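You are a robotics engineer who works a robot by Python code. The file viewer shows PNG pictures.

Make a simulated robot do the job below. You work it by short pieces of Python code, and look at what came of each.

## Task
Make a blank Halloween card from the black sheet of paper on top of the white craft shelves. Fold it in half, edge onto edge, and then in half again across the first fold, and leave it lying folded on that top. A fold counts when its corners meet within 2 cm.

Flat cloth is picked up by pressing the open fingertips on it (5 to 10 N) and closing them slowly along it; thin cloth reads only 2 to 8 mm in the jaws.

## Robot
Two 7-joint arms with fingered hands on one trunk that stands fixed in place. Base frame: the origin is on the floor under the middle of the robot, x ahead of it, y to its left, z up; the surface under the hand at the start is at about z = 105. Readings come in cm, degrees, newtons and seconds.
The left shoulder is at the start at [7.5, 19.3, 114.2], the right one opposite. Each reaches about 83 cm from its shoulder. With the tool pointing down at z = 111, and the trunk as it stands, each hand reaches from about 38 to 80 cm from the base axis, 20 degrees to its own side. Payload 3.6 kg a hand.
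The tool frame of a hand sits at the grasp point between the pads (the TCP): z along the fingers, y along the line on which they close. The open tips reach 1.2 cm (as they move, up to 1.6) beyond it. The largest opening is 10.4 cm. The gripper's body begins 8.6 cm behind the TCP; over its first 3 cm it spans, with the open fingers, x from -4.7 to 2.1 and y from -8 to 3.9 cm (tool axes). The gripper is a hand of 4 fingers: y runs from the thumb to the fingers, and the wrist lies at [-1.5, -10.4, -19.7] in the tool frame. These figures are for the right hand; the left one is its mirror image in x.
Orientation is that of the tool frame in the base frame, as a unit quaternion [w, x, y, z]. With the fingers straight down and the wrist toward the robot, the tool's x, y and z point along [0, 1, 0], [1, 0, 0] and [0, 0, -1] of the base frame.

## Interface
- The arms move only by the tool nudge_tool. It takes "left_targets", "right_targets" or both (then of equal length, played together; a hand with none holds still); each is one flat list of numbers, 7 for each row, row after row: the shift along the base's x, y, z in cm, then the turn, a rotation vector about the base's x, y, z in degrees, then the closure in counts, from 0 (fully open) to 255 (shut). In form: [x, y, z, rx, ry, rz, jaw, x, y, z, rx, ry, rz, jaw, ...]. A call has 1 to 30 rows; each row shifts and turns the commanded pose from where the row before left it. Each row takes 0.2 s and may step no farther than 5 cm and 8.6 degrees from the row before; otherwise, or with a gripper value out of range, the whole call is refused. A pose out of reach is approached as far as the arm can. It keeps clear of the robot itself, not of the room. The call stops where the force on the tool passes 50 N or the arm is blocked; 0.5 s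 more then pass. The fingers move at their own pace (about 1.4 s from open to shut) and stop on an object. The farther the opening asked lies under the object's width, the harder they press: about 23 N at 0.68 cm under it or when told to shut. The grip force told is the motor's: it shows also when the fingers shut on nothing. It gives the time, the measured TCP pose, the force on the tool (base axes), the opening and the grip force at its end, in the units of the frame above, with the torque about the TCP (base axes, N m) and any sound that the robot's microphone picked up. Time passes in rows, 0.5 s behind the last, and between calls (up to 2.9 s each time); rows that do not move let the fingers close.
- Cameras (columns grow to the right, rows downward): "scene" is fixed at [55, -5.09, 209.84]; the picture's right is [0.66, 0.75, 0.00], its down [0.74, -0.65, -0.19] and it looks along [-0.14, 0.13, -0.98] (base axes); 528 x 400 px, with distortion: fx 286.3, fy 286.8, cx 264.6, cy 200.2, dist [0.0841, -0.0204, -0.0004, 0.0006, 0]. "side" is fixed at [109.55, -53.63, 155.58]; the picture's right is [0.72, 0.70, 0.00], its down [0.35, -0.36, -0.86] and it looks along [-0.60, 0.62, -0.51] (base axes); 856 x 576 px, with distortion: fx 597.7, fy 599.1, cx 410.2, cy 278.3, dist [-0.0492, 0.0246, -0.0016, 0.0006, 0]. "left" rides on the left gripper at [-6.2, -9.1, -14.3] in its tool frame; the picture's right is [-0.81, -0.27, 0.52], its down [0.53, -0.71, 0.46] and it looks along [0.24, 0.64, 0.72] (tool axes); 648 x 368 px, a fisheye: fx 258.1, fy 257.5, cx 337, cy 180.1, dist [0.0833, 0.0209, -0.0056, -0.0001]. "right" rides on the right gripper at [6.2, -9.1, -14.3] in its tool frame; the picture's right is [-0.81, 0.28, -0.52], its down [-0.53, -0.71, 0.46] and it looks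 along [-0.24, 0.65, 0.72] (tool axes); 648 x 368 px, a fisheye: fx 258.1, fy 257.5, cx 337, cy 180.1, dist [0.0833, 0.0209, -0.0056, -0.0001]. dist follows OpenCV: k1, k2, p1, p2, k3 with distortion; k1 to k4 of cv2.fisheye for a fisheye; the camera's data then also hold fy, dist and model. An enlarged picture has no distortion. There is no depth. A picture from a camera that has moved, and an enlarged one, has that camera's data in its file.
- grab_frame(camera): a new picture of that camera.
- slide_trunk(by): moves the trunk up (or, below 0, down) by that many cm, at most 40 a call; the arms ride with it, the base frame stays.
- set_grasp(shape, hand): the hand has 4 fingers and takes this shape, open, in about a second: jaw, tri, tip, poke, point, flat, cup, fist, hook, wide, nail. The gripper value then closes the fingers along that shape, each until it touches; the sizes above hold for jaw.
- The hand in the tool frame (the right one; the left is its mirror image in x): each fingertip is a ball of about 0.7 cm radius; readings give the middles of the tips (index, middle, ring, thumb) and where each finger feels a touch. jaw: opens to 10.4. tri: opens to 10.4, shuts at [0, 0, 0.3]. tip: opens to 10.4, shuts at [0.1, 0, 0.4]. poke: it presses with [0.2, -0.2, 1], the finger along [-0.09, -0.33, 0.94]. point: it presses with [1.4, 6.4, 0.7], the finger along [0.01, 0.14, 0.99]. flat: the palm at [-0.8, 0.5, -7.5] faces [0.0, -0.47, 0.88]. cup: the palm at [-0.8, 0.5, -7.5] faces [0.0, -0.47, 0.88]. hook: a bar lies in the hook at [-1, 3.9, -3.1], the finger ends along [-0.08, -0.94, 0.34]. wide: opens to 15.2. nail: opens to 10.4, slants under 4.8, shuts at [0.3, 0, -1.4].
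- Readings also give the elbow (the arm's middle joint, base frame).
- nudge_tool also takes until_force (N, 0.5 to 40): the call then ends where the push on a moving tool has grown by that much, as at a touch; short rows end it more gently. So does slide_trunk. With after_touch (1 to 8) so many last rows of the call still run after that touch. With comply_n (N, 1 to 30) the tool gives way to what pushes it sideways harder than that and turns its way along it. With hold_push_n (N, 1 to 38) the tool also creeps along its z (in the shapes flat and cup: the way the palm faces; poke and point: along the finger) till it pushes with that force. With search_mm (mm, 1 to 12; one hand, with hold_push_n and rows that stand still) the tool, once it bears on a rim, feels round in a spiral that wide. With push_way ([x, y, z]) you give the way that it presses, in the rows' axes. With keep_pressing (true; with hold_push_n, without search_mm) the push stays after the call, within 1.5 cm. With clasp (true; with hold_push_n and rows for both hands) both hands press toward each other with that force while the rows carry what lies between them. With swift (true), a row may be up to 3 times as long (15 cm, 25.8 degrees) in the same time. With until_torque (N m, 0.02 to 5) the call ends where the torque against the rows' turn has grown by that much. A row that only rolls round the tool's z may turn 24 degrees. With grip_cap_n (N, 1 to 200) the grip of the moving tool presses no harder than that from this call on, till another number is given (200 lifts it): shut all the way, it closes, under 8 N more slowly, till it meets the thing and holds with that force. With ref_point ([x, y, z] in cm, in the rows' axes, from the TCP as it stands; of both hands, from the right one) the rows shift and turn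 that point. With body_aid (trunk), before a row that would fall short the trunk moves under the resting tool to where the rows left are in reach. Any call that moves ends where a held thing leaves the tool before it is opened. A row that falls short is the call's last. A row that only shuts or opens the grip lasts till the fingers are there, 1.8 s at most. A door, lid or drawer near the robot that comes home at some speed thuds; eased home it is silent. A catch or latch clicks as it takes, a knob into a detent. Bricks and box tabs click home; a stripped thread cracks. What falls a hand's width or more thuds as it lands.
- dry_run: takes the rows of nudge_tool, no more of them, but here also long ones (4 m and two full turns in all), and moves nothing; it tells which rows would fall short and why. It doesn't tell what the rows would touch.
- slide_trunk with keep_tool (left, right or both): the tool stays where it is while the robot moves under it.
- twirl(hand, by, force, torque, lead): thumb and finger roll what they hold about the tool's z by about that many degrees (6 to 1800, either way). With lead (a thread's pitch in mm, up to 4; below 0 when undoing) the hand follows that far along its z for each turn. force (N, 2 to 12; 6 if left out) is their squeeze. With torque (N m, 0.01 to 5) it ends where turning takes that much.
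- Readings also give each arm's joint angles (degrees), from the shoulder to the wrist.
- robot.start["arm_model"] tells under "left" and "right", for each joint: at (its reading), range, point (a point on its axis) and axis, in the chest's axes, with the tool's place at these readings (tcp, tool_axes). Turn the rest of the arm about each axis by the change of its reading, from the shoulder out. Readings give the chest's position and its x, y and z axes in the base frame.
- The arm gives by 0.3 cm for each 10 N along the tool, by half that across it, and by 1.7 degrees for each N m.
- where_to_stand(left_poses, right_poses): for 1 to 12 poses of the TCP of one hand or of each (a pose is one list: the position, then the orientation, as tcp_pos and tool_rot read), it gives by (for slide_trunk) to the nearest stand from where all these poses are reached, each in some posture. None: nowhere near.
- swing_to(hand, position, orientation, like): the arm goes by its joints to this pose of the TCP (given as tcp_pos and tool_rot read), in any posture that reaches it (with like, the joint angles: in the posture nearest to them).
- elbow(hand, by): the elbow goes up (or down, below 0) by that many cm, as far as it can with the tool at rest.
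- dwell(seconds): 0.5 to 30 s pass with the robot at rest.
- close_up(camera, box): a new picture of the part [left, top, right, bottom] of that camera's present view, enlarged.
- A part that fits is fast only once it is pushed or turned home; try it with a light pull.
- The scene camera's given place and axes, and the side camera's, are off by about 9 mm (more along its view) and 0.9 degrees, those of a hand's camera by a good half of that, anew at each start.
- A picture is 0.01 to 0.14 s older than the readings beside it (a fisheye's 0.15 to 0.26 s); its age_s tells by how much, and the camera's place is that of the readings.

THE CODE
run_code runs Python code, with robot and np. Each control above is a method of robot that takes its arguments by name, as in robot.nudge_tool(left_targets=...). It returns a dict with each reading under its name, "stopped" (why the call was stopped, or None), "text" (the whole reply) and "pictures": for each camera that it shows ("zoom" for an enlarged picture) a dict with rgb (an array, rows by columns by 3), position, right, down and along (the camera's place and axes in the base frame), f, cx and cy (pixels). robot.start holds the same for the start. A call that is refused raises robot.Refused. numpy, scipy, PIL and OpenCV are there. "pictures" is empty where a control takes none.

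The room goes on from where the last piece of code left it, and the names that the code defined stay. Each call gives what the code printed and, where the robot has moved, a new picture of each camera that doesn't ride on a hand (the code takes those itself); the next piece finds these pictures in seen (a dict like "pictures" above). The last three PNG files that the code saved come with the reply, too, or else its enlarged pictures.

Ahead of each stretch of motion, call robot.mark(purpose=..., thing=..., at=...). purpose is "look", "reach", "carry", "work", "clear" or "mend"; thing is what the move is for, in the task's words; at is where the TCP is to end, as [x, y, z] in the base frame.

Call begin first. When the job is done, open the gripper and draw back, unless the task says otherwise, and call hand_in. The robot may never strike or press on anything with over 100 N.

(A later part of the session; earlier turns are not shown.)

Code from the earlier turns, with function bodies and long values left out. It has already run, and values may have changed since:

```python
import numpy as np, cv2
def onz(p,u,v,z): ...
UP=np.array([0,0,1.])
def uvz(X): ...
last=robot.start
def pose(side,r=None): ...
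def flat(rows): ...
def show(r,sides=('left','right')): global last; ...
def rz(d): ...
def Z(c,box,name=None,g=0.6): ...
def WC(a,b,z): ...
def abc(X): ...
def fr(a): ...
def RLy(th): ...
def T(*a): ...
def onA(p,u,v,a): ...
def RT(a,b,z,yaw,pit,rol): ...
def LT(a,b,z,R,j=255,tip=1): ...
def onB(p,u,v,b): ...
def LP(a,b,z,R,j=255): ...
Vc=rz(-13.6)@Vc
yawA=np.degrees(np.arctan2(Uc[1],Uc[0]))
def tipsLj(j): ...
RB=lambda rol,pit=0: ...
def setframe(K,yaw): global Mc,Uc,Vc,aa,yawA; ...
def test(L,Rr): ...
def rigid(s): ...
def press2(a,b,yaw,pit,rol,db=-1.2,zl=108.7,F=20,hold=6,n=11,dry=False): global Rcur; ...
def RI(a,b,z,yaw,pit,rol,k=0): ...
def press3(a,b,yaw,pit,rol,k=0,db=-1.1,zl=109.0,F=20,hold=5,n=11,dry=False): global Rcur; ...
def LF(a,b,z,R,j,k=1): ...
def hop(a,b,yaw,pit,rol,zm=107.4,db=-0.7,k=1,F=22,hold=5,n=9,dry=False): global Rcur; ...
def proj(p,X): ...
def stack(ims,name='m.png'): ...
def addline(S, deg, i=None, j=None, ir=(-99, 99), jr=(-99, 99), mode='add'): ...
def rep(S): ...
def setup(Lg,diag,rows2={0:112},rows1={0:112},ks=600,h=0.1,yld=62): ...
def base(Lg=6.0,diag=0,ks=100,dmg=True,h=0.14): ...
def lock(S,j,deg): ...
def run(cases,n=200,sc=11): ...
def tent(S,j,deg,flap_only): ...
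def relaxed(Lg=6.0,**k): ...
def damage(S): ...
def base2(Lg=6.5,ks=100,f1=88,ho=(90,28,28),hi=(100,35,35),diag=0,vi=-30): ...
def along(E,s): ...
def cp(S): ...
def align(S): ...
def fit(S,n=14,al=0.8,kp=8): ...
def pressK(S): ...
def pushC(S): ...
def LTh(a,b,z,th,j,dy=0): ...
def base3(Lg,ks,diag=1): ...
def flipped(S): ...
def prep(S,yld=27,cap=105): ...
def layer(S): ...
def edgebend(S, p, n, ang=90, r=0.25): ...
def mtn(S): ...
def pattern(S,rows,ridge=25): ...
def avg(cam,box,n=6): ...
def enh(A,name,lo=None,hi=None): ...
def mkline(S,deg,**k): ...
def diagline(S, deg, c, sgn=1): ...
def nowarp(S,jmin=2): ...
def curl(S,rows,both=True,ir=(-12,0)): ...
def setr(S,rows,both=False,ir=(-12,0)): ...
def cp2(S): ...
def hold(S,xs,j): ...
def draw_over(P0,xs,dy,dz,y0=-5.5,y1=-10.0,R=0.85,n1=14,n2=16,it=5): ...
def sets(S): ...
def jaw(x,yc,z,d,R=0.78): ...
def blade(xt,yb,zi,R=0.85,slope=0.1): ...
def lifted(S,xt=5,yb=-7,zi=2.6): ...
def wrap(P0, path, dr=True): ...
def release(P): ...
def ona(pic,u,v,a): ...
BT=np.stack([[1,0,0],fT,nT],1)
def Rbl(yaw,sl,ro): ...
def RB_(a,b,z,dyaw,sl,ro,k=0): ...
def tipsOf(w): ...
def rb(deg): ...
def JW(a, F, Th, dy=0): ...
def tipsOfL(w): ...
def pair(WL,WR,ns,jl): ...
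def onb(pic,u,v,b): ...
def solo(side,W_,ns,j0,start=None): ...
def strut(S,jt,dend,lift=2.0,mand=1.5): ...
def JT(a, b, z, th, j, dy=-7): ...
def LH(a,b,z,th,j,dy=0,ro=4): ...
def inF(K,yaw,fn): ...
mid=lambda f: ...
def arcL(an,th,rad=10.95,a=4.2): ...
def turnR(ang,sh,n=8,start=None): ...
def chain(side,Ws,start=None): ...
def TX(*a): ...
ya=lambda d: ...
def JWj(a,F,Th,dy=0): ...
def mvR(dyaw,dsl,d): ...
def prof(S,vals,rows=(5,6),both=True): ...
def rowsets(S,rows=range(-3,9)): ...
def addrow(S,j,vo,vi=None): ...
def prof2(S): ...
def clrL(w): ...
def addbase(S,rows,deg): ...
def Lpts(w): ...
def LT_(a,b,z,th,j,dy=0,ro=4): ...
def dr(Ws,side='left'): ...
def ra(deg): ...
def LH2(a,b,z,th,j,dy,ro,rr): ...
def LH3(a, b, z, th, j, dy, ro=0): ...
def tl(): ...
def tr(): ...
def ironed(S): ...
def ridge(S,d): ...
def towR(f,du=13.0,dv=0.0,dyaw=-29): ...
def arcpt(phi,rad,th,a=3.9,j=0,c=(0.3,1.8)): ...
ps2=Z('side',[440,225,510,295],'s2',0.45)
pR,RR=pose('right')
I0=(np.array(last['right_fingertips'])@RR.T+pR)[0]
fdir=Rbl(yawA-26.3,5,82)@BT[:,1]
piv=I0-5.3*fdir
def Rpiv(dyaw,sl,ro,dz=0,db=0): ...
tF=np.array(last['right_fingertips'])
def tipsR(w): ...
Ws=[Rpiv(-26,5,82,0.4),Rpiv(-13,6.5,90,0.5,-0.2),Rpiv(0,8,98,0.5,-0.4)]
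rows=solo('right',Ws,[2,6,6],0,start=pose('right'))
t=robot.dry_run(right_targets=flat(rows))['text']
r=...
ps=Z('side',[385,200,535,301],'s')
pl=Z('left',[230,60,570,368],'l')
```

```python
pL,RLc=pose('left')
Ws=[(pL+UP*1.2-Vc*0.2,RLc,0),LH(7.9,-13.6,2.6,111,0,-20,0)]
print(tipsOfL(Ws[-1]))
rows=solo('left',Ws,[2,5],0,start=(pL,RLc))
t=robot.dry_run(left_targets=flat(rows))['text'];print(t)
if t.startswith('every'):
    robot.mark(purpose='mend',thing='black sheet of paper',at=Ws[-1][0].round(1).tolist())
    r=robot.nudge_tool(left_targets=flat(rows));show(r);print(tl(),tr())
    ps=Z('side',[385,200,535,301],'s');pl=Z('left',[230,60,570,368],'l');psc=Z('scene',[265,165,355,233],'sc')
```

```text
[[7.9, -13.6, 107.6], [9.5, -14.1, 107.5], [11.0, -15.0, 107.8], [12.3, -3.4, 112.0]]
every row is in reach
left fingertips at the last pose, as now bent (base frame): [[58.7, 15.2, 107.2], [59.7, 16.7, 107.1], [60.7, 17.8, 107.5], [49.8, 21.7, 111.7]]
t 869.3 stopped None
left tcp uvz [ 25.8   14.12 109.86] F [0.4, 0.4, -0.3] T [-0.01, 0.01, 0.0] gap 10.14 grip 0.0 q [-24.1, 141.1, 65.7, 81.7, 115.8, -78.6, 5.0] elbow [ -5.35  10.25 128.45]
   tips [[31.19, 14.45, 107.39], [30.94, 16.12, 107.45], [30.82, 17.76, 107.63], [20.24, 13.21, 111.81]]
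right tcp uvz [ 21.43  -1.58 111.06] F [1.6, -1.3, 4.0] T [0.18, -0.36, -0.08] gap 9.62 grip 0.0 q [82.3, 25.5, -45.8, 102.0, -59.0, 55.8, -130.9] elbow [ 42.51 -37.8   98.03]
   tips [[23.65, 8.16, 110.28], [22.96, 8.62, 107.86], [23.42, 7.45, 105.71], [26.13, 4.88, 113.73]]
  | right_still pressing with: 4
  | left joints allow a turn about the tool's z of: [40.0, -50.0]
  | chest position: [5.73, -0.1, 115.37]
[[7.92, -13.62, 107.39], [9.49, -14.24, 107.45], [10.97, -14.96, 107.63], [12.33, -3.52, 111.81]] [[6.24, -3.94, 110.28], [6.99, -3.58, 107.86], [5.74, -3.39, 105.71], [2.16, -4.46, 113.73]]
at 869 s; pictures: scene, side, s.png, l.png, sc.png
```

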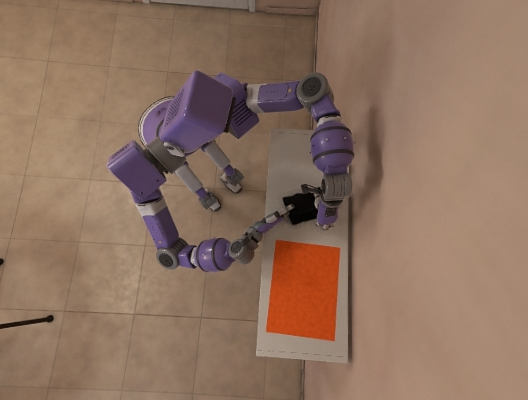

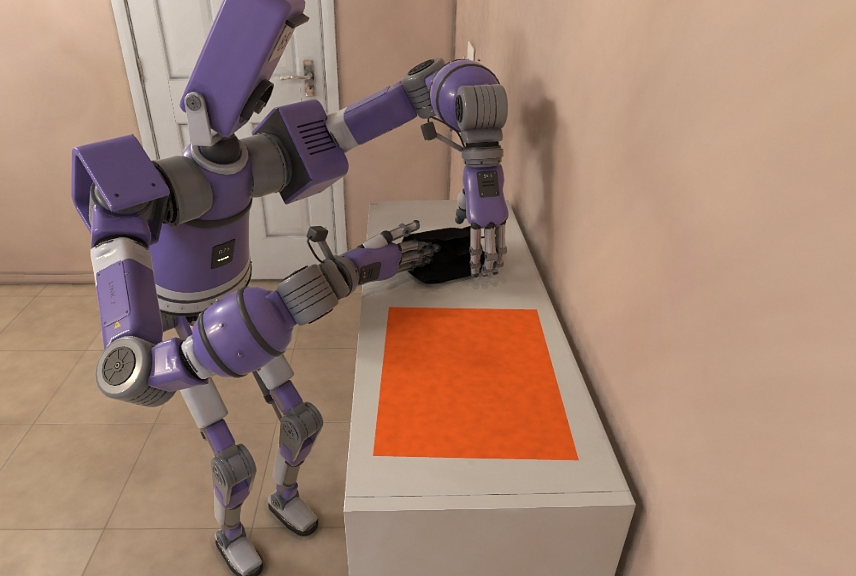

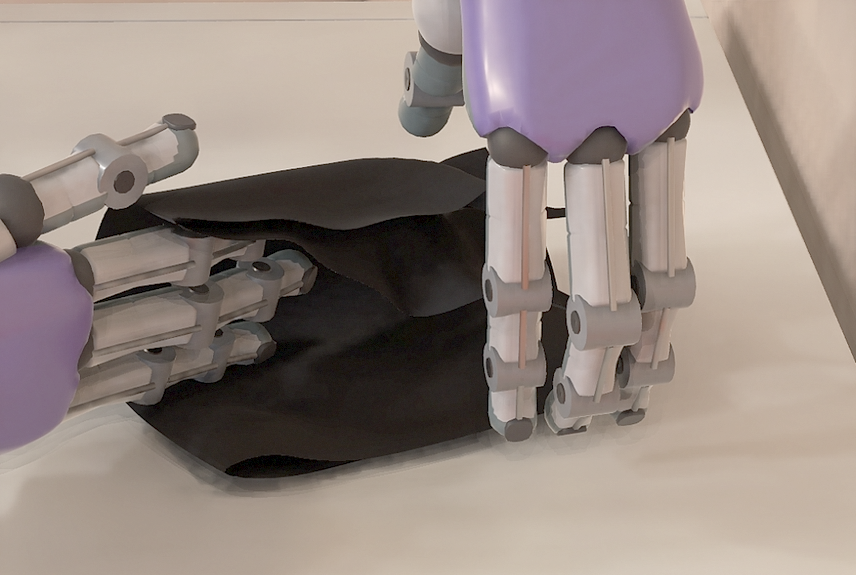

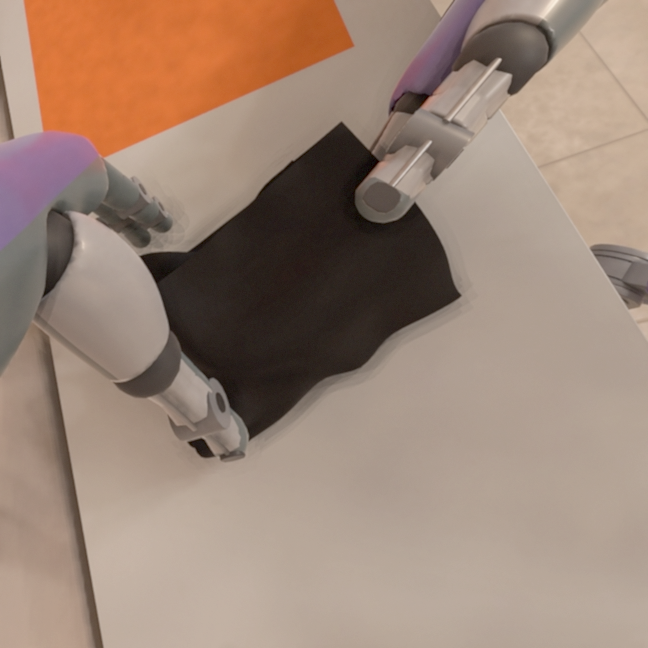

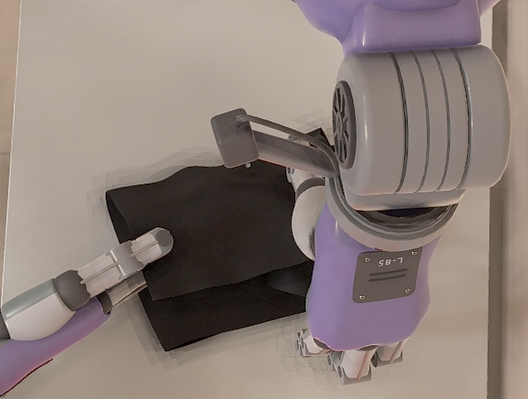

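```python
K=T((pl,461,295),(psc,107,191));M2=T((pl,342,121),(psc,154,301),(ps,175,219));M1=T((ps,226,473),(psc,166,352));print(K,M2,M1)
print('Hf',[abc(onz(psc,322,128,z)).round(1).tolist() for z in (106,107,108)])
setframe(WC(K[0][0],K[0][1],105)[:2],yawA-16);print(yawA,uvz(WC(0,0,105)))
print('M2',T((pl,342,121),(psc,154,301),(ps,175,219)),'M1',T((ps,226,473),(psc,166,352)))
print('Hf',[abc(onz(psc,322,128,z)).round(1).tolist() for z in (106,107,108)])
print('hinge',[abc(onz(psc,u,v,107.3)).round(1).tolist() for u,v in [(150,183),(185,167),(215,163)]])
print('base edge',[abc(onz(psc,u,v,105.4)).round(1).tolist() for u,v in [(200,340),(250,325),(300,313)]],[abc(onz(ps,u,v,105.4)).round(1).tolist() for u,v in [(360,461),(430,443),(488,430)]])
print('outer edge',[abc(onz(psc,u,v,112)).round(1).tolist() for u,v in [(200,290),(250,277),(305,262)]])
print('pleat foot',[abc(onz(ps,413,316,z)).round(1).tolist() for z in (107,108,109,110)],T((ps,413,316),(psc,262,283)))
print('hump',T((ps,485,297),(psc,303,296)),T((ps,485,297),(pl,165,253)))
print(tl(),tr())
psc2=Z('scene',[300,195,330,228],'sc2',0.4);pl2=Z('left',[280,140,370,230],'l2',0.4)
```

```text
([1.8, 0.4, 107.6], [0.09, 0.09]) ([0.2, -7.2, 113.0], [0.23, 0.16, 0.08]) ([0.3, -9.9, 106.0], [0.04, 0.04])
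Hf [[15.8, -2.4, 106.0], [15.5, -2.5, 107.0], [15.2, -2.6, 108.0]]
61.3 [ 22.11   2.14 105.  ]
M2 ([0.5, -7.8, 113.0], [0.23, 0.16, 0.08]) M1 ([1.4, -10.3, 106.0], [0.04, 0.04])
Hf [[14.2, 1.2, 106.0], [14.0, 1.0, 107.0], [13.7, 0.8, 108.0]]
hinge [[2.8, -0.1, 107.3], [5.1, 0.4, 107.3], [6.9, 0.2, 107.3]]
base edge [[3.7, -10.0, 105.4], [6.9, -9.8, 105.4], [10.1, -9.7, 105.4]] [[5.6, -9.9, 105.4], [8.0, -9.5, 105.4], [9.9, -9.3, 105.4]]
outer edge [[3.5, -7.7, 112.0], [6.5, -7.6, 112.0], [9.8, -7.4, 112.0]]
pleat foot [[9.2, -4.8, 107.0], [8.5, -6.5, 108.0], [7.8, -8.2, 109.0], [7.1, -10.0, 110.0]] ([7.8, -7.8, 108.8], [0.14, 0.14])
hump ([9.7, -9.1, 109.8], [0.03, 0.03]) ([9.7, -9.0, 109.7], [0.03, 0.03])
[[9.75, -11.79, 107.39], [11.43, -11.96, 107.45], [13.04, -12.24, 107.63], [11.2, -0.87, 111.81]] [[5.47, -2.95, 110.28], [6.09, -2.39, 107.86], [4.84, -2.56, 105.71], [1.69, -4.57, 113.73]]
at 869 s; pictures: sc2.png, l2.png
```

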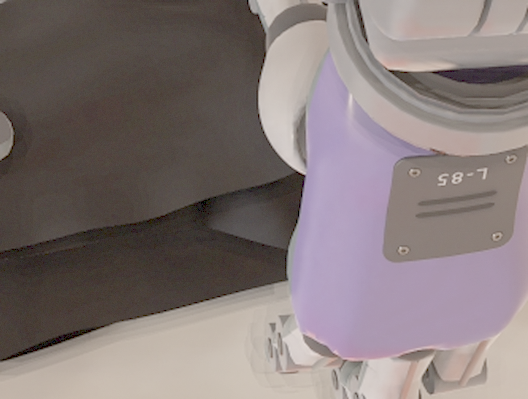

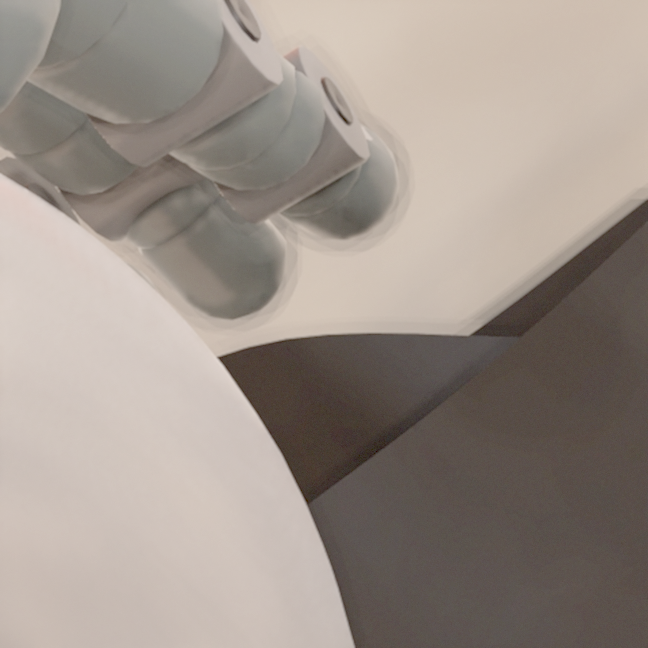

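```python
WL=[JWj(9.5,(-11.0,2.6),(0.6,5.4),0),JWj(9.4,(-10.0,2.9),(1.9,2.9),2),JWj(9.4,(-8.3,4.7),(1.7,3.6),3)]
for w in WL: print(w[2],tipsOfL(w),clrL(w))
rows=solo('left',WL,[4,4,6],0)
t=robot.dry_run(left_targets=flat(rows))['text'];print(t)
if t.startswith('every'):
    robot.mark(purpose='mend',thing='black sheet of paper',at=WL[-1][0].round(1).tolist())
    r=robot.nudge_tool(left_targets=flat(rows));show(r);print(tl(),tr());jl=WL[-1][2]
    ps=Z('side',[385,190,535,291],'s');pl=Z('left',[230,60,570,368],'l');pr_=Z('right',[200,20,480,230],'r')
```

```text
0 [[9.5, -11.0, 107.6], [11.2, -11.0, 107.5], [12.9, -11.2, 107.9], [10.1, 0.5, 110.5]] {'wrist': 13.4, 'body1': 19.2, 'body2': 19.4, 'pip': 19.2, 'body3': 16.6}
0 [[9.4, -10.0, 107.9], [11.1, -9.9, 107.8], [12.8, -10.0, 108.2], [9.6, 1.9, 108.0]] {'wrist': 11.2, 'body1': 18.2, 'body2': 18.2, 'pip': 18.7, 'body3': 14.9}
45 [[9.4, -8.3, 109.7], [11.1, -8.2, 109.6], [12.8, -8.2, 110.0], [9.5, 1.7, 108.7]] {'wrist': 10.2, 'body1': 17.7, 'body2': 17.6, 'pip': 18.2, 'body3': 14.2}
every row is in reach
left fingertips at the last pose, as now bent (base frame): [[56.5, 16.2, 109.8], [57.3, 17.7, 109.8], [58.0, 19.1, 110.1], [46.1, 21.8, 108.6]]
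t 872.6 stopped None
left tcp uvz [ 22.94  12.52 109.49] F [0.4, 0.0, 0.8] T [0.0, 0.01, -0.01] gap 9.03 grip 3.8 q [-15.3, 116.8, 62.5, 116.2, 93.2, -54.7, 29.2] elbow [-18.2   10.76 124.72]
   tips [[27.71, 13.5, 109.43], [27.36, 15.1, 109.52], [26.97, 16.66, 110.06], [18.25, 11.03, 108.63]]
right tcp uvz [ 21.51  -1.59 110.99] F [-1.1, 0.4, 5.4] T [0.22, -0.31, 0.05] gap 9.62 grip 0.1 q [82.2, 25.6, -45.9, 102.1, -59.0, 55.9, -130.9] elbow [ 42.51 -37.8   98.03]
   tips [[23.73, 8.14, 110.17], [23.04, 8.6, 107.76], [23.39, 7.38, 105.8], [26.21, 4.88, 113.64]]
  | right_still pressing with: 4
  | left joints allow a turn about the tool's z of: [130.0, -110.0]
  | chest position: [5.72, -0.09, 115.37]
[[9.66, -8.19, 109.43], [11.31, -8.23, 109.52], [12.91, -8.23, 110.06], [9.56, 1.59, 108.63]] [[5.43, -3.02, 110.17], [6.05, -2.47, 107.76], [4.77, -2.51, 105.8], [1.67, -4.65, 113.64]]
at 875 s; pictures: scene, side, s.png, l.png, r.png
```

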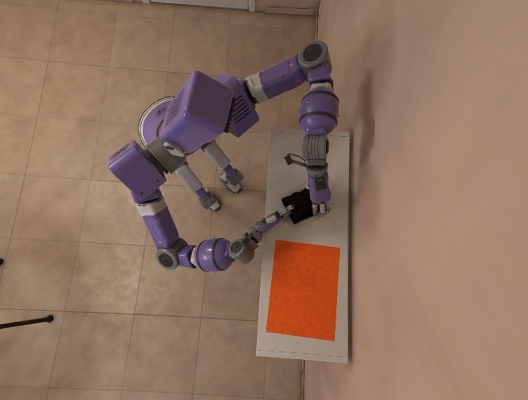

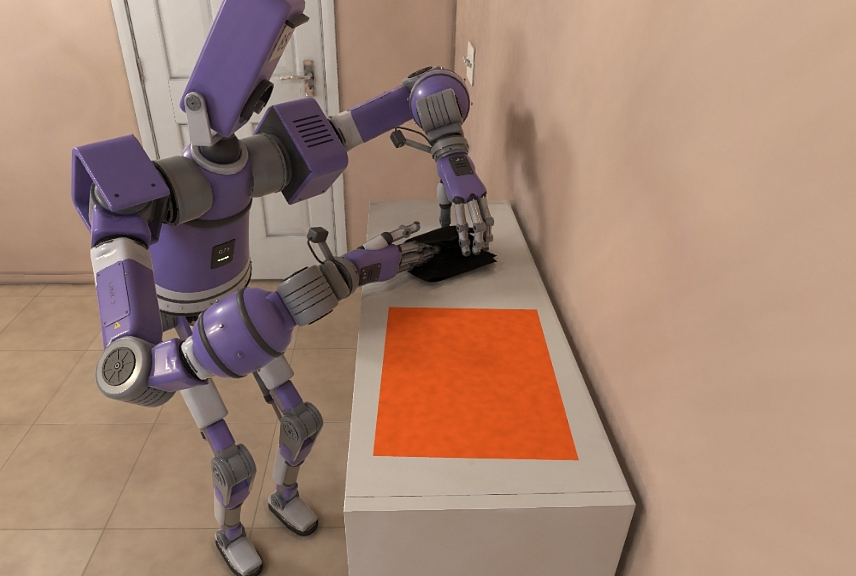

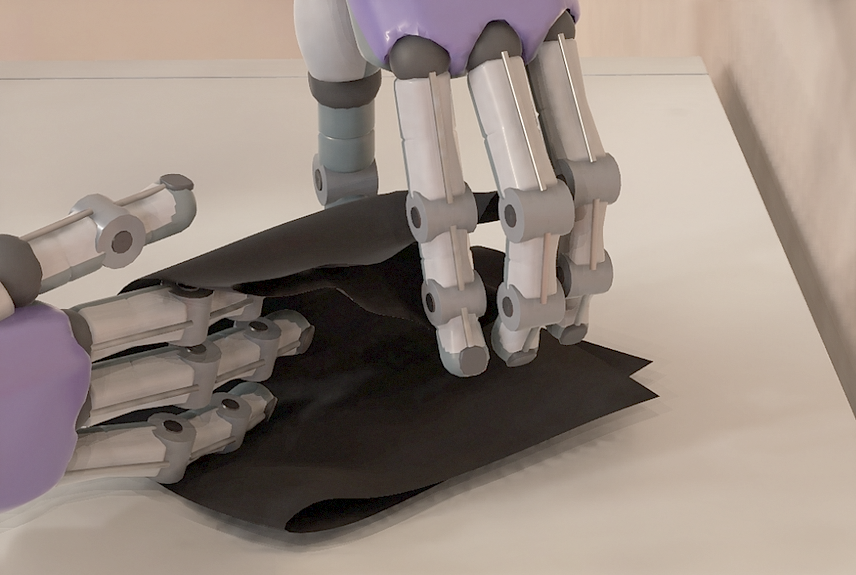

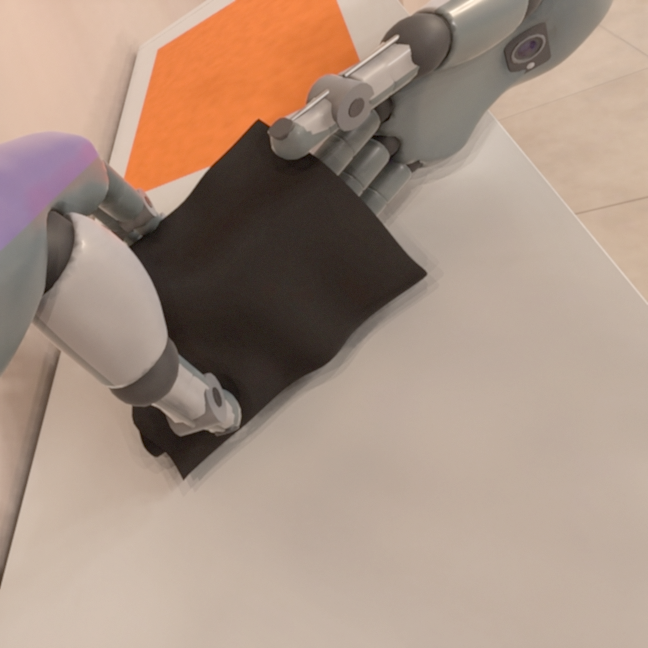

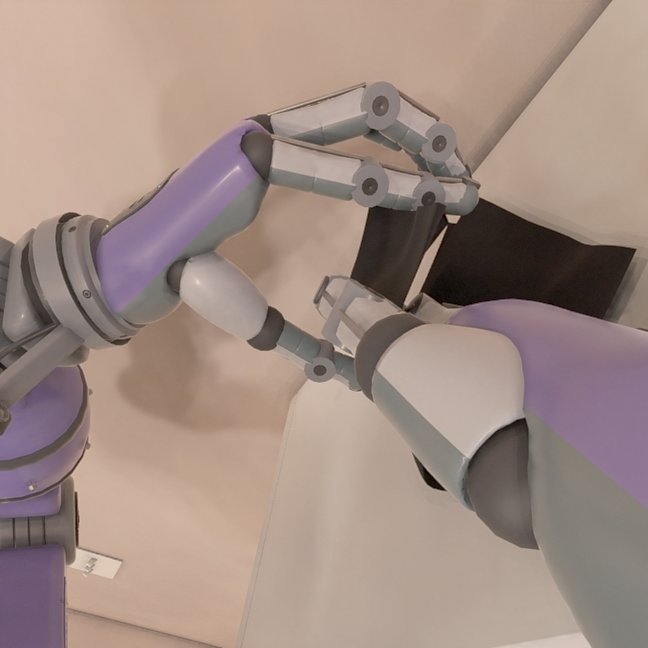

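```python
psc=Z('scene',[265,165,355,233],'sc')
print('K',[abc(onz(pl,427,274,z)).round(1).tolist() for z in (106.5,107.5)],'Hf',[abc(onz(pl,185,479,z)).round(1).tolist() for z in (105.5,106.5,107.5)])
print('M1',T((ps,286,530),(pr_,636,248)),'A',T((ps,659,397),(pr_,480,199)),'D',[abc(onz(ps,652,362,z)).round(1).tolist() for z in (105.3,106)])
print('M2',T((ps,213,290),(pl,259,119)))
ps2=Z('side',[450,212,505,262],'s2',0.4);pl2=Z('left',[280,210,400,330],'l2',0.4)
```

```text
K [[-0.6, -0.7, 106.5], [-0.4, -0.2, 107.5]] Hf [[13.3, 3.0, 105.5], [12.7, 3.2, 106.5], [12.1, 3.4, 107.5]]
M1 ([3.1, -10.5, 105.6], [0.15, 0.15]) A ([16.0, -7.8, 106.2], [0.32, 0.32]) D [[18.0, -3.5, 105.3], [17.4, -4.6, 106.0]]
M2 ([1.7, -8.2, 112.6], [0.08, 0.08])
at 877 s; pictures: sc.png, s2.png, l2.png
```

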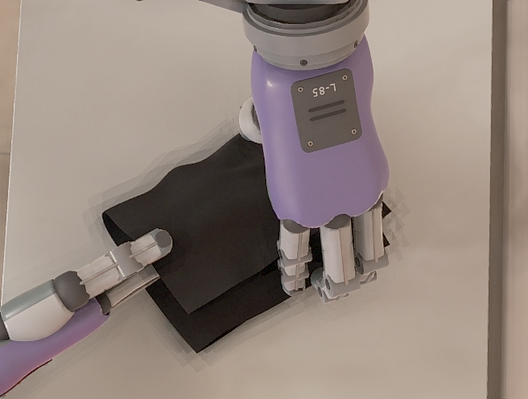

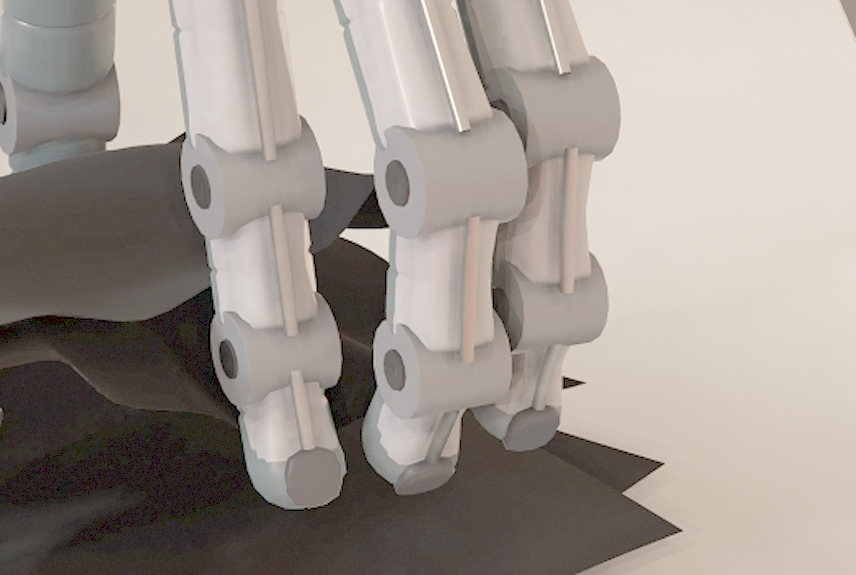

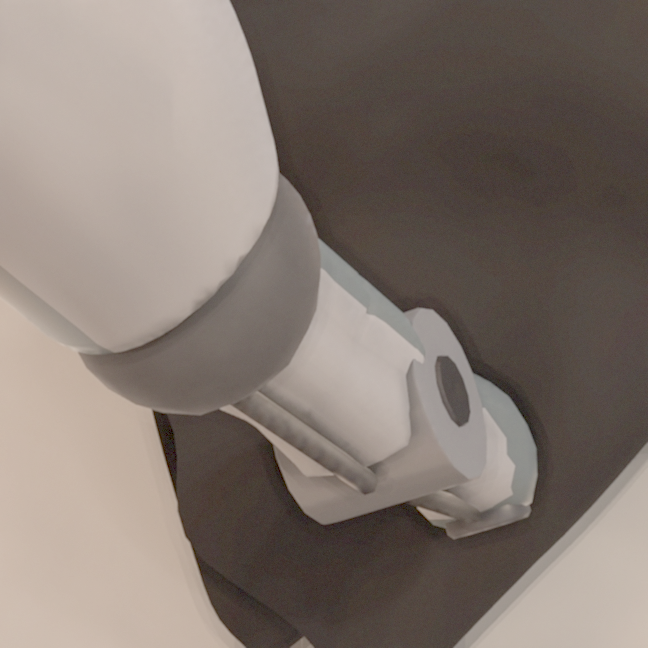

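```python
setframe(WC(-0.5,-0.5,105)[:2],yawA+15);print(yawA,tl(),tr())
def JT2(aT,F,Th,dy):
    # thumb tip at (aT,Th); index tip b,z = F
    c=np.cos(np.radians(dy));d=np.hypot((F[0]-Th[0])/c,F[1]-Th[1]);j=int(round(np.clip((11.9-d)/10.4*255,0,255)));th=90+np.degrees(np.arctan2(Th[1]-F[1],(Th[0]-F[0])/c))
    return LF(aT,Th[0],105+Th[1],rz(dy)@RLy(th),j,3)
WL=[JT2(10.3,(-8.6,4.7),(-0.6,3.75),-9),JT2(10.3,(-6.8,4.6),(-0.55,3.9),-5)]
for w in WL: print(w[2],tipsOfL(w),clrL(w))
rows=solo('left',WL,[5,6],jl)
t=robot.dry_run(left_targets=flat(rows))['text'];print(t)
if t.startswith('every'):
    robot.mark(purpose='mend',thing='black sheet of paper',at=WL[-1][0].round(1).tolist())
    r=robot.nudge_tool(left_targets=flat(rows));show(r);print(tl(),tr());jl=WL[-1][2]
    ps=Z('side',[385,190,535,291],'s');pl=Z('left',[230,60,570,368],'l');pr_=Z('right',[200,20,480,230],'r')
```

```text
76.3 [[7.83, -10.05, 109.43], [9.41, -10.53, 109.52], [10.95, -10.93, 110.06], [10.26, -0.58, 108.63]] [[5.08, -3.97, 110.17], [5.81, -3.59, 107.76], [4.57, -3.31, 105.8], [1.02, -4.57, 113.64]]
92 [[8.4, -8.5, 109.6], [10.1, -8.8, 109.5], [11.8, -9.1, 109.9], [10.3, -0.6, 108.8]] {'wrist': 9.6, 'body1': 17.9, 'body2': 17.7, 'pip': 18.2, 'body3': 13.7}
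137 [[9.2, -6.8, 109.5], [10.8, -6.9, 109.4], [12.5, -7.1, 109.8], [10.3, -0.5, 108.9]] {'wrist': 8.6, 'body1': 17.8, 'body2': 17.7, 'pip': 18.0, 'body3': 12.9}
every row is in reach
left fingertips at the last pose, as now bent (base frame): [[54.3, 18.4, 109.3], [55.2, 19.9, 109.6], [55.7, 21.4, 110.0], [45.4, 22.1, 108.6]]
t 879.9 stopped None
left tcp uvz [ 21.26  12.49 109.31] F [0.6, -0.4, -0.2] T [0.01, 0.0, 0.01] gap 9.03 grip 0.3 q [-12.3, 114.5, 61.0, 121.0, 87.6, -58.2, 39.2] elbow [-19.64  10.67 124.61]
   tips [[25.83, 13.78, 109.24], [25.35, 15.56, 109.37], [24.77, 17.06, 109.9], [16.68, 10.42, 108.47]]
right tcp uvz [ 21.33  -1.42 110.96] F [-0.2, -1.1, 2.9] T [0.16, -0.29, 0.0] gap 9.62 grip 0.1 q [82.3, 25.5, -45.8, 102.1, -59.1, 55.9, -130.7] elbow [ 42.51 -37.8   98.03]
   tips [[23.55, 8.31, 110.14], [22.86, 8.76, 107.73], [23.16, 7.51, 105.64], [26.04, 5.04, 113.61]]
  | right_still pressing with: 4
  | left joints allow a turn about the tool's z of: [140.0, -110.0]
  | chest position: [5.74, -0.09, 115.37]
[[8.99, -8.55, 109.24], [10.78, -8.99, 109.37], [12.37, -9.21, 109.9], [10.49, 1.09, 108.47]] [[5.31, -3.9, 110.14], [6.04, -3.52, 107.73], [4.8, -3.17, 105.64], [1.25, -4.49, 113.61]]
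at 880 s; pictures: scene, side, s.png, l.png, r.png
```

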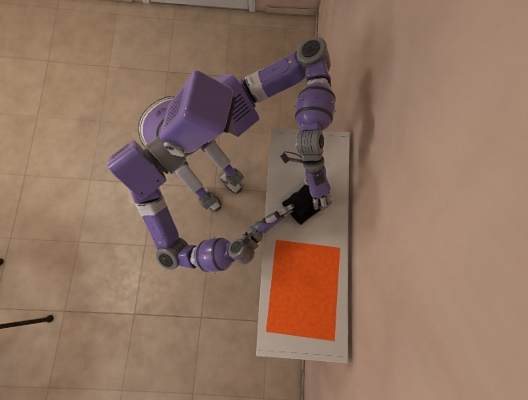

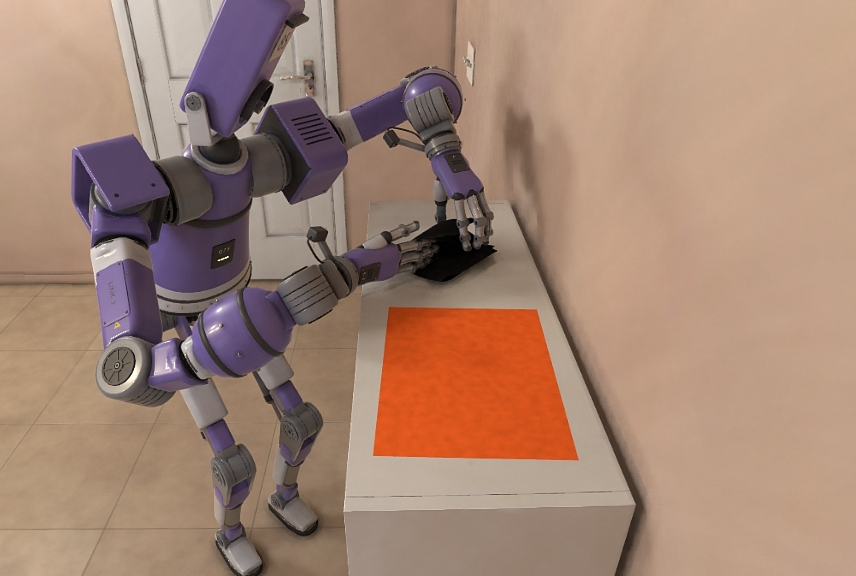

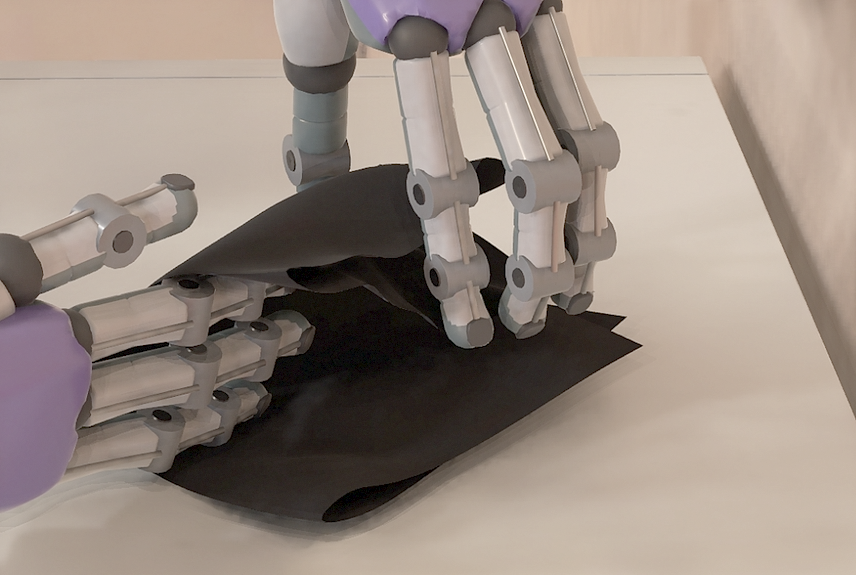

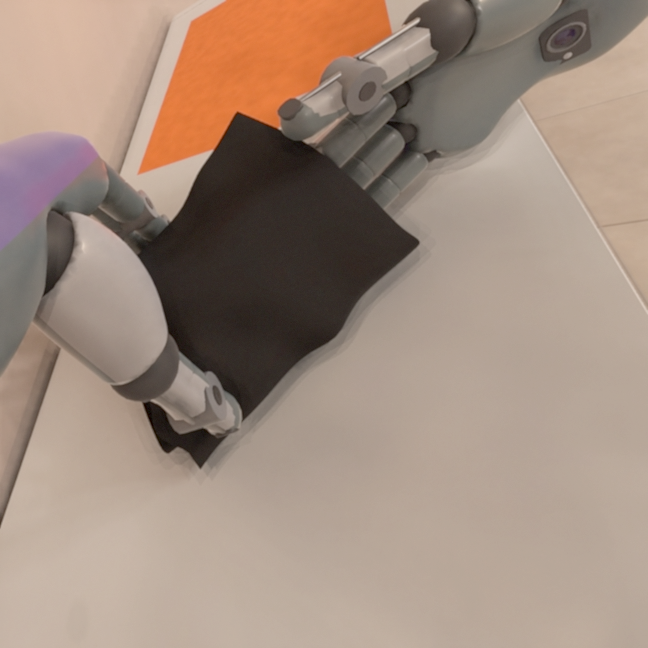

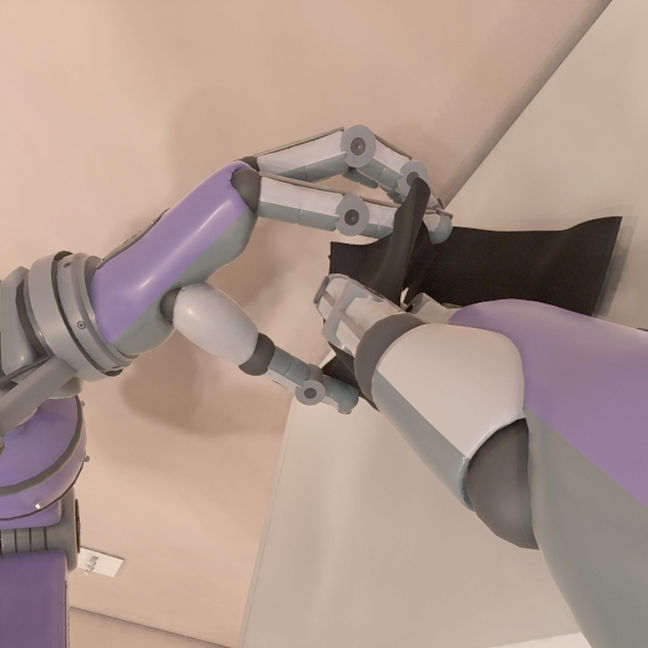

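```python
print(np.round(rows,2).tolist());print(r['text'])
print(tipsLj(0).round(2),tipsLj(45).round(2),tipsLj(137).round(2))
```

```text
[[-0.11, 0.13, -0.01, -0.07, -0.08, 0.55, 54.0], [-0.11, 0.13, -0.01, -0.07, -0.08, 0.55, 64.0], [-0.11, 0.13, -0.01, -0.07, -0.08, 0.55, 73.0], [-0.11, 0.13, -0.01, -0.07, -0.08, 0.55, 83.0], [-0.11, 0.13, -0.01, -0.07, -0.08, 0.55, 92.0], [-0.13, 0.09, 0.0, 0.02, 0.05, 0.67, 100.0], [-0.13, 0.09, 0.0, 0.02, 0.05, 0.67, 107.0], [-0.13, 0.09, 0.0, 0.02, 0.05, 0.67, 114.0], [-0.13, 0.09, 0.0, 0.02, 0.05, 0.67, 122.0], [-0.13, 0.09, 0.0, 0.02, 0.05, 0.67, 130.0], [-0.13, 0.09, 0.0, 0.02, 0.05, 0.67, 137.0]]
time: 879.9
left_tcp_pos: [50.24, 20.46, 109.31]
left_tool_rot: [0.045, 0.812, 0.581, 0.034]
left_contact_force: [0.6, -0.4, -0.2]
left_ft_torque: [0.01, 0.0, 0.01]
left_finger_gap: 9.03
left_grip_force: 0.3
left_shape: jaw
left_fingertips: [[-0.67, 4.67, 0.6], [1.16, 4.96, 0.51], [2.76, 5.1, -0.01], [-0.04, -5.09, 0.27]]
left_joint angles: [-12.3, 114.5, 61.0, 121.0, 87.6, -58.2, 39.2]
left_elbow: [18.95, 46.86, 124.61]
right_tcp_pos: [40.86, 10.19, 110.96]
right_tool_rot: [0.702, -0.304, -0.616, -0.187]
right_contact_force: [-0.2, -1.1, 2.9]
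right_still pressing with: 4
right_ft_torque: [0.16, -0.29, 0.0]
right_finger_gap: 9.62
right_grip_force: 0.1
right_shape: flat
right_fingertips: [[1.24, 9.61, -2.52], [-1.07, 10.56, -1.98], [-3.35, 9.73, -2.36], [4.11, 5.64, -4.72]]
right_joint angles: [82.3, 25.5, -45.8, 102.1, -59.1, 55.9, -130.7]
right_elbow: [31.76, -30.91, 98.03]
left joints allow a turn about the tool's z of: [140.0, -110.0]
trunk travel left (down, up): [-37.7, 15.9]
chest position: [5.74, -0.09, 115.37]
chest axes: [[0.8666, 0.0, -0.4991], [0.0, 1.0, 0.0], [0.4991, 0.0, 0.8666]]
[[-0.6  5.9  0.3]
 [ 1.1  5.9  0.4]
 [ 2.8  6.   0. ]
 [ 0.  -6.   0.2]] [[-0.6   4.98  0.3 ]
 [ 1.1   4.98  0.4 ]
 [ 2.8   5.08  0.  ]
 [ 0.   -5.08  0.2 ]] [[-0.6   3.11  0.3 ]
 [ 1.1   3.11  0.4 ]
 [ 2.8   3.21  0.  ]
 [ 0.   -3.21  0.2 ]]
at 880 s; pictures: none, as the robot has not moved
```

```python
rows=[[0,0,0,0,0,0,j] for j in (65,80,95,110,125,137,137)]
robot.mark(purpose='mend',thing='black sheet of paper',at=pose('left')[0].round(1).tolist())
r=robot.nudge_tool(left_targets=flat(rows),grip_cap_n=200);show(r);print(tl(),tr());jl=137
ps=Z('side',[385,190,535,291],'s');pl=Z('left',[230,60,570,368],'l');pr_=Z('right',[200,20,480,230],'r')
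```

```text
t 906.2 stopped None
left tcp uvz [ 21.25  12.45 109.34] F [-0.2, -0.6, 0.4] T [0.0, -0.02, 0.01] gap 5.29 grip 20.2 q [-12.3, 114.5, 61.0, 120.9, 87.8, -58.2, 39.1] elbow [-19.64  10.67 124.61]
   tips [[24.45, 13.17, 109.23], [23.8, 14.79, 109.36], [22.99, 16.19, 109.66], [18.05, 11.0, 108.68]]
right tcp uvz [ 21.49  -1.61 110.96] F [0.6, 0.3, 3.2] T [0.17, -0.21, 0.06] gap 9.62 grip 0.1 q [82.2, 25.5, -45.7, 102.0, -59.2, 56.0, -130.6] elbow [ 42.51 -37.8   98.03]
   tips [[23.71, 8.12, 110.14], [23.02, 8.57, 107.73], [23.21, 7.23, 105.69], [26.2, 4.85, 113.61]]
  | left_mean force: [0.11, -0.09, 0.05]
  | right_mean force: [-0.06, 0.05, 3.97]
  | right_still pressing with: 4
  | left joints allow a turn about the tool's z of: [140.0, -110.0]
  | chest position: [5.74, -0.1, 115.37]
[[9.12, -7.05, 109.23], [10.86, -7.26, 109.36], [12.48, -7.23, 109.66], [10.33, -0.4, 108.68]] [[5.06, -3.95, 110.14], [5.8, -3.57, 107.73], [4.54, -3.08, 105.69], [1.0, -4.54, 113.61]]
at 908 s; pictures: scene, side, s.png, l.png, r.png
```

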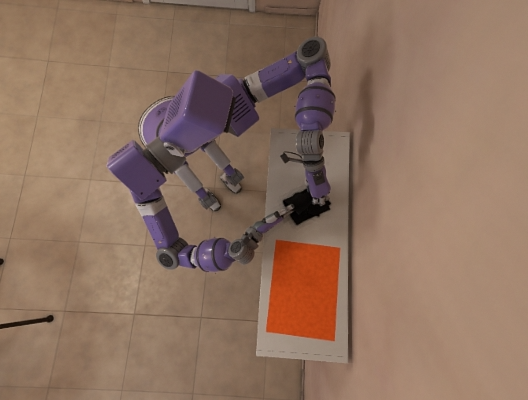

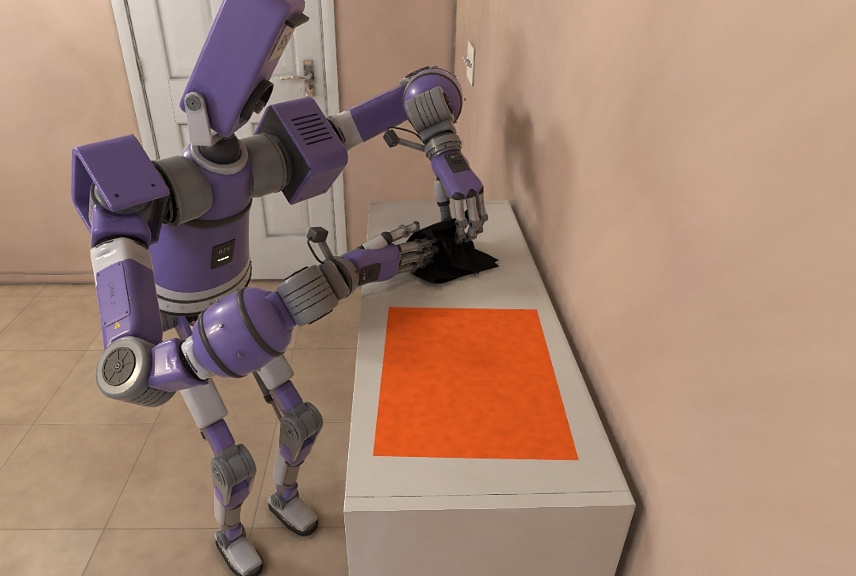

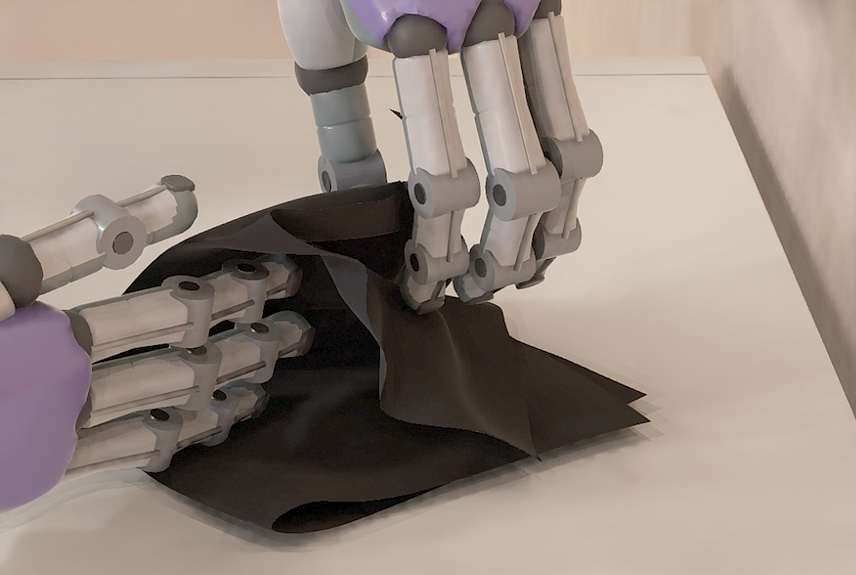

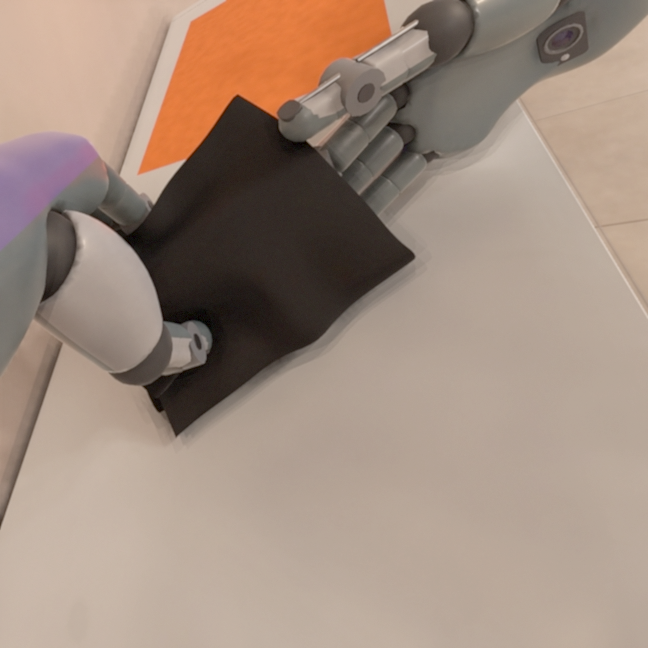

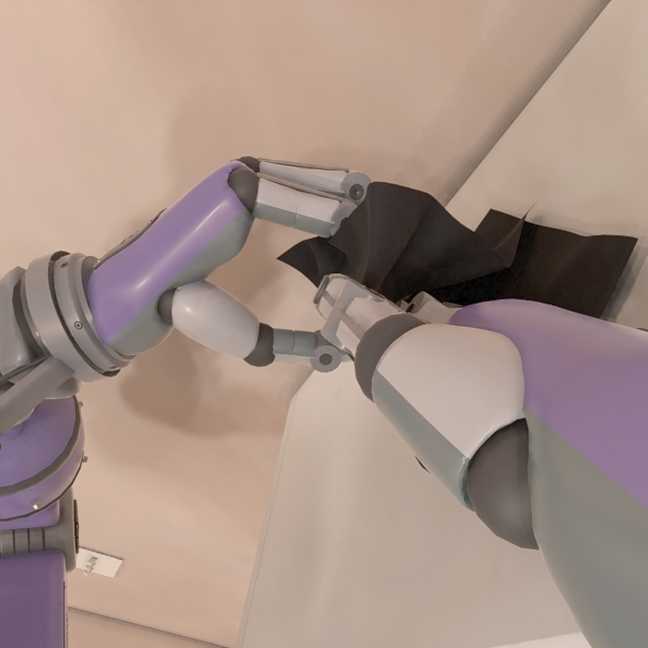

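```python
WL=[JT2(10.3,(-9.6,4.6),(1.2,4.6),-6),LH(8.6,-11.6,6.0,102,0,-10,0),LH(7.5,-12.0,10.5,105,0,-16,0)]
for w in WL: print(w[2],tipsOfL(w),clrL(w))
rows=solo('left',WL,[5,4,4],137)
t=robot.dry_run(left_targets=flat(rows))['text'];print(t)
if t.startswith('every'):
    robot.mark(purpose='mend',thing='black sheet of paper',at=WL[-1][0].round(1).tolist())
    r=robot.nudge_tool(left_targets=flat(rows));show(r);print(tl(),tr());jl=0
    ps=Z('side',[385,190,535,291],'s');pl=Z('left',[230,60,570,368],'l');pr_=Z('right',[200,20,480,230],'r')
```

```text
26 [[8.6, -9.5, 109.5], [10.3, -9.7, 109.4], [11.9, -10.0, 109.8], [10.3, 1.2, 109.6]] {'wrist': 9.7, 'body1': 18.2, 'body2': 18.2, 'pip': 19.0, 'body3': 13.5}
0 [[8.6, -11.6, 111.0], [10.3, -11.9, 110.9], [11.9, -12.3, 111.3], [11.2, -0.3, 113.6]] {'wrist': 13.1, 'body1': 19.9, 'body2': 20.1, 'pip': 20.3, 'body3': 16.3}
0 [[7.5, -12.0, 115.5], [9.1, -12.4, 115.4], [10.7, -13.1, 115.8], [11.2, -1.1, 118.7]] {'wrist': 13.8, 'body1': 19.4, 'body2': 19.6, 'pip': 19.3, 'body3': 17.0}
every row is in reach
left fingertips at the last pose, as now bent (base frame): [[54.7, 17.8, 116.6], [55.6, 19.2, 116.5], [56.0, 20.8, 117.1], [51.9, 19.9, 117.7]]
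t 910.7 stopped None
left tcp uvz [ 24.64  13.83 117.24] F [-0.2, 0.5, -0.4] T [-0.03, 0.0, 0.0] gap 9.75 grip 0.0 q [-16.6, 138.7, 68.3, 81.4, 117.1, -81.4, 8.0] elbow [ -8.08   9.23 131.11]
   tips [[30.22, 14.6, 115.47], [29.8, 16.18, 115.31], [29.63, 17.86, 115.59], [19.05, 12.5, 118.65]]
right tcp uvz [ 21.45  -1.64 110.92] F [-0.6, -0.5, 4.1] T [0.18, -0.36, -0.08] gap 9.62 grip 0.1 q [81.9, 25.5, -45.6, 102.1, -59.3, 55.9, -131.0] elbow [ 42.31 -37.8   98.1 ]
   tips [[23.75, 8.08, 109.97], [23.01, 8.56, 107.73], [23.33, 7.39, 105.72], [26.17, 4.8, 113.6]]
  | right_still pressing with: 4
  | left joints allow a turn about the tool's z of: [50.0, -50.0]
  | chest position: [5.82, -0.04, 115.49]
[[7.58, -12.78, 115.47], [9.17, -13.18, 115.31], [10.72, -13.85, 115.59], [11.16, -1.99, 118.65]] [[5.02, -3.96, 109.97], [5.79, -3.55, 107.73], [4.61, -3.26, 105.72], [0.98, -4.49, 113.6]]
at 913 s; pictures: scene, side, s.png, l.png, r.png
```

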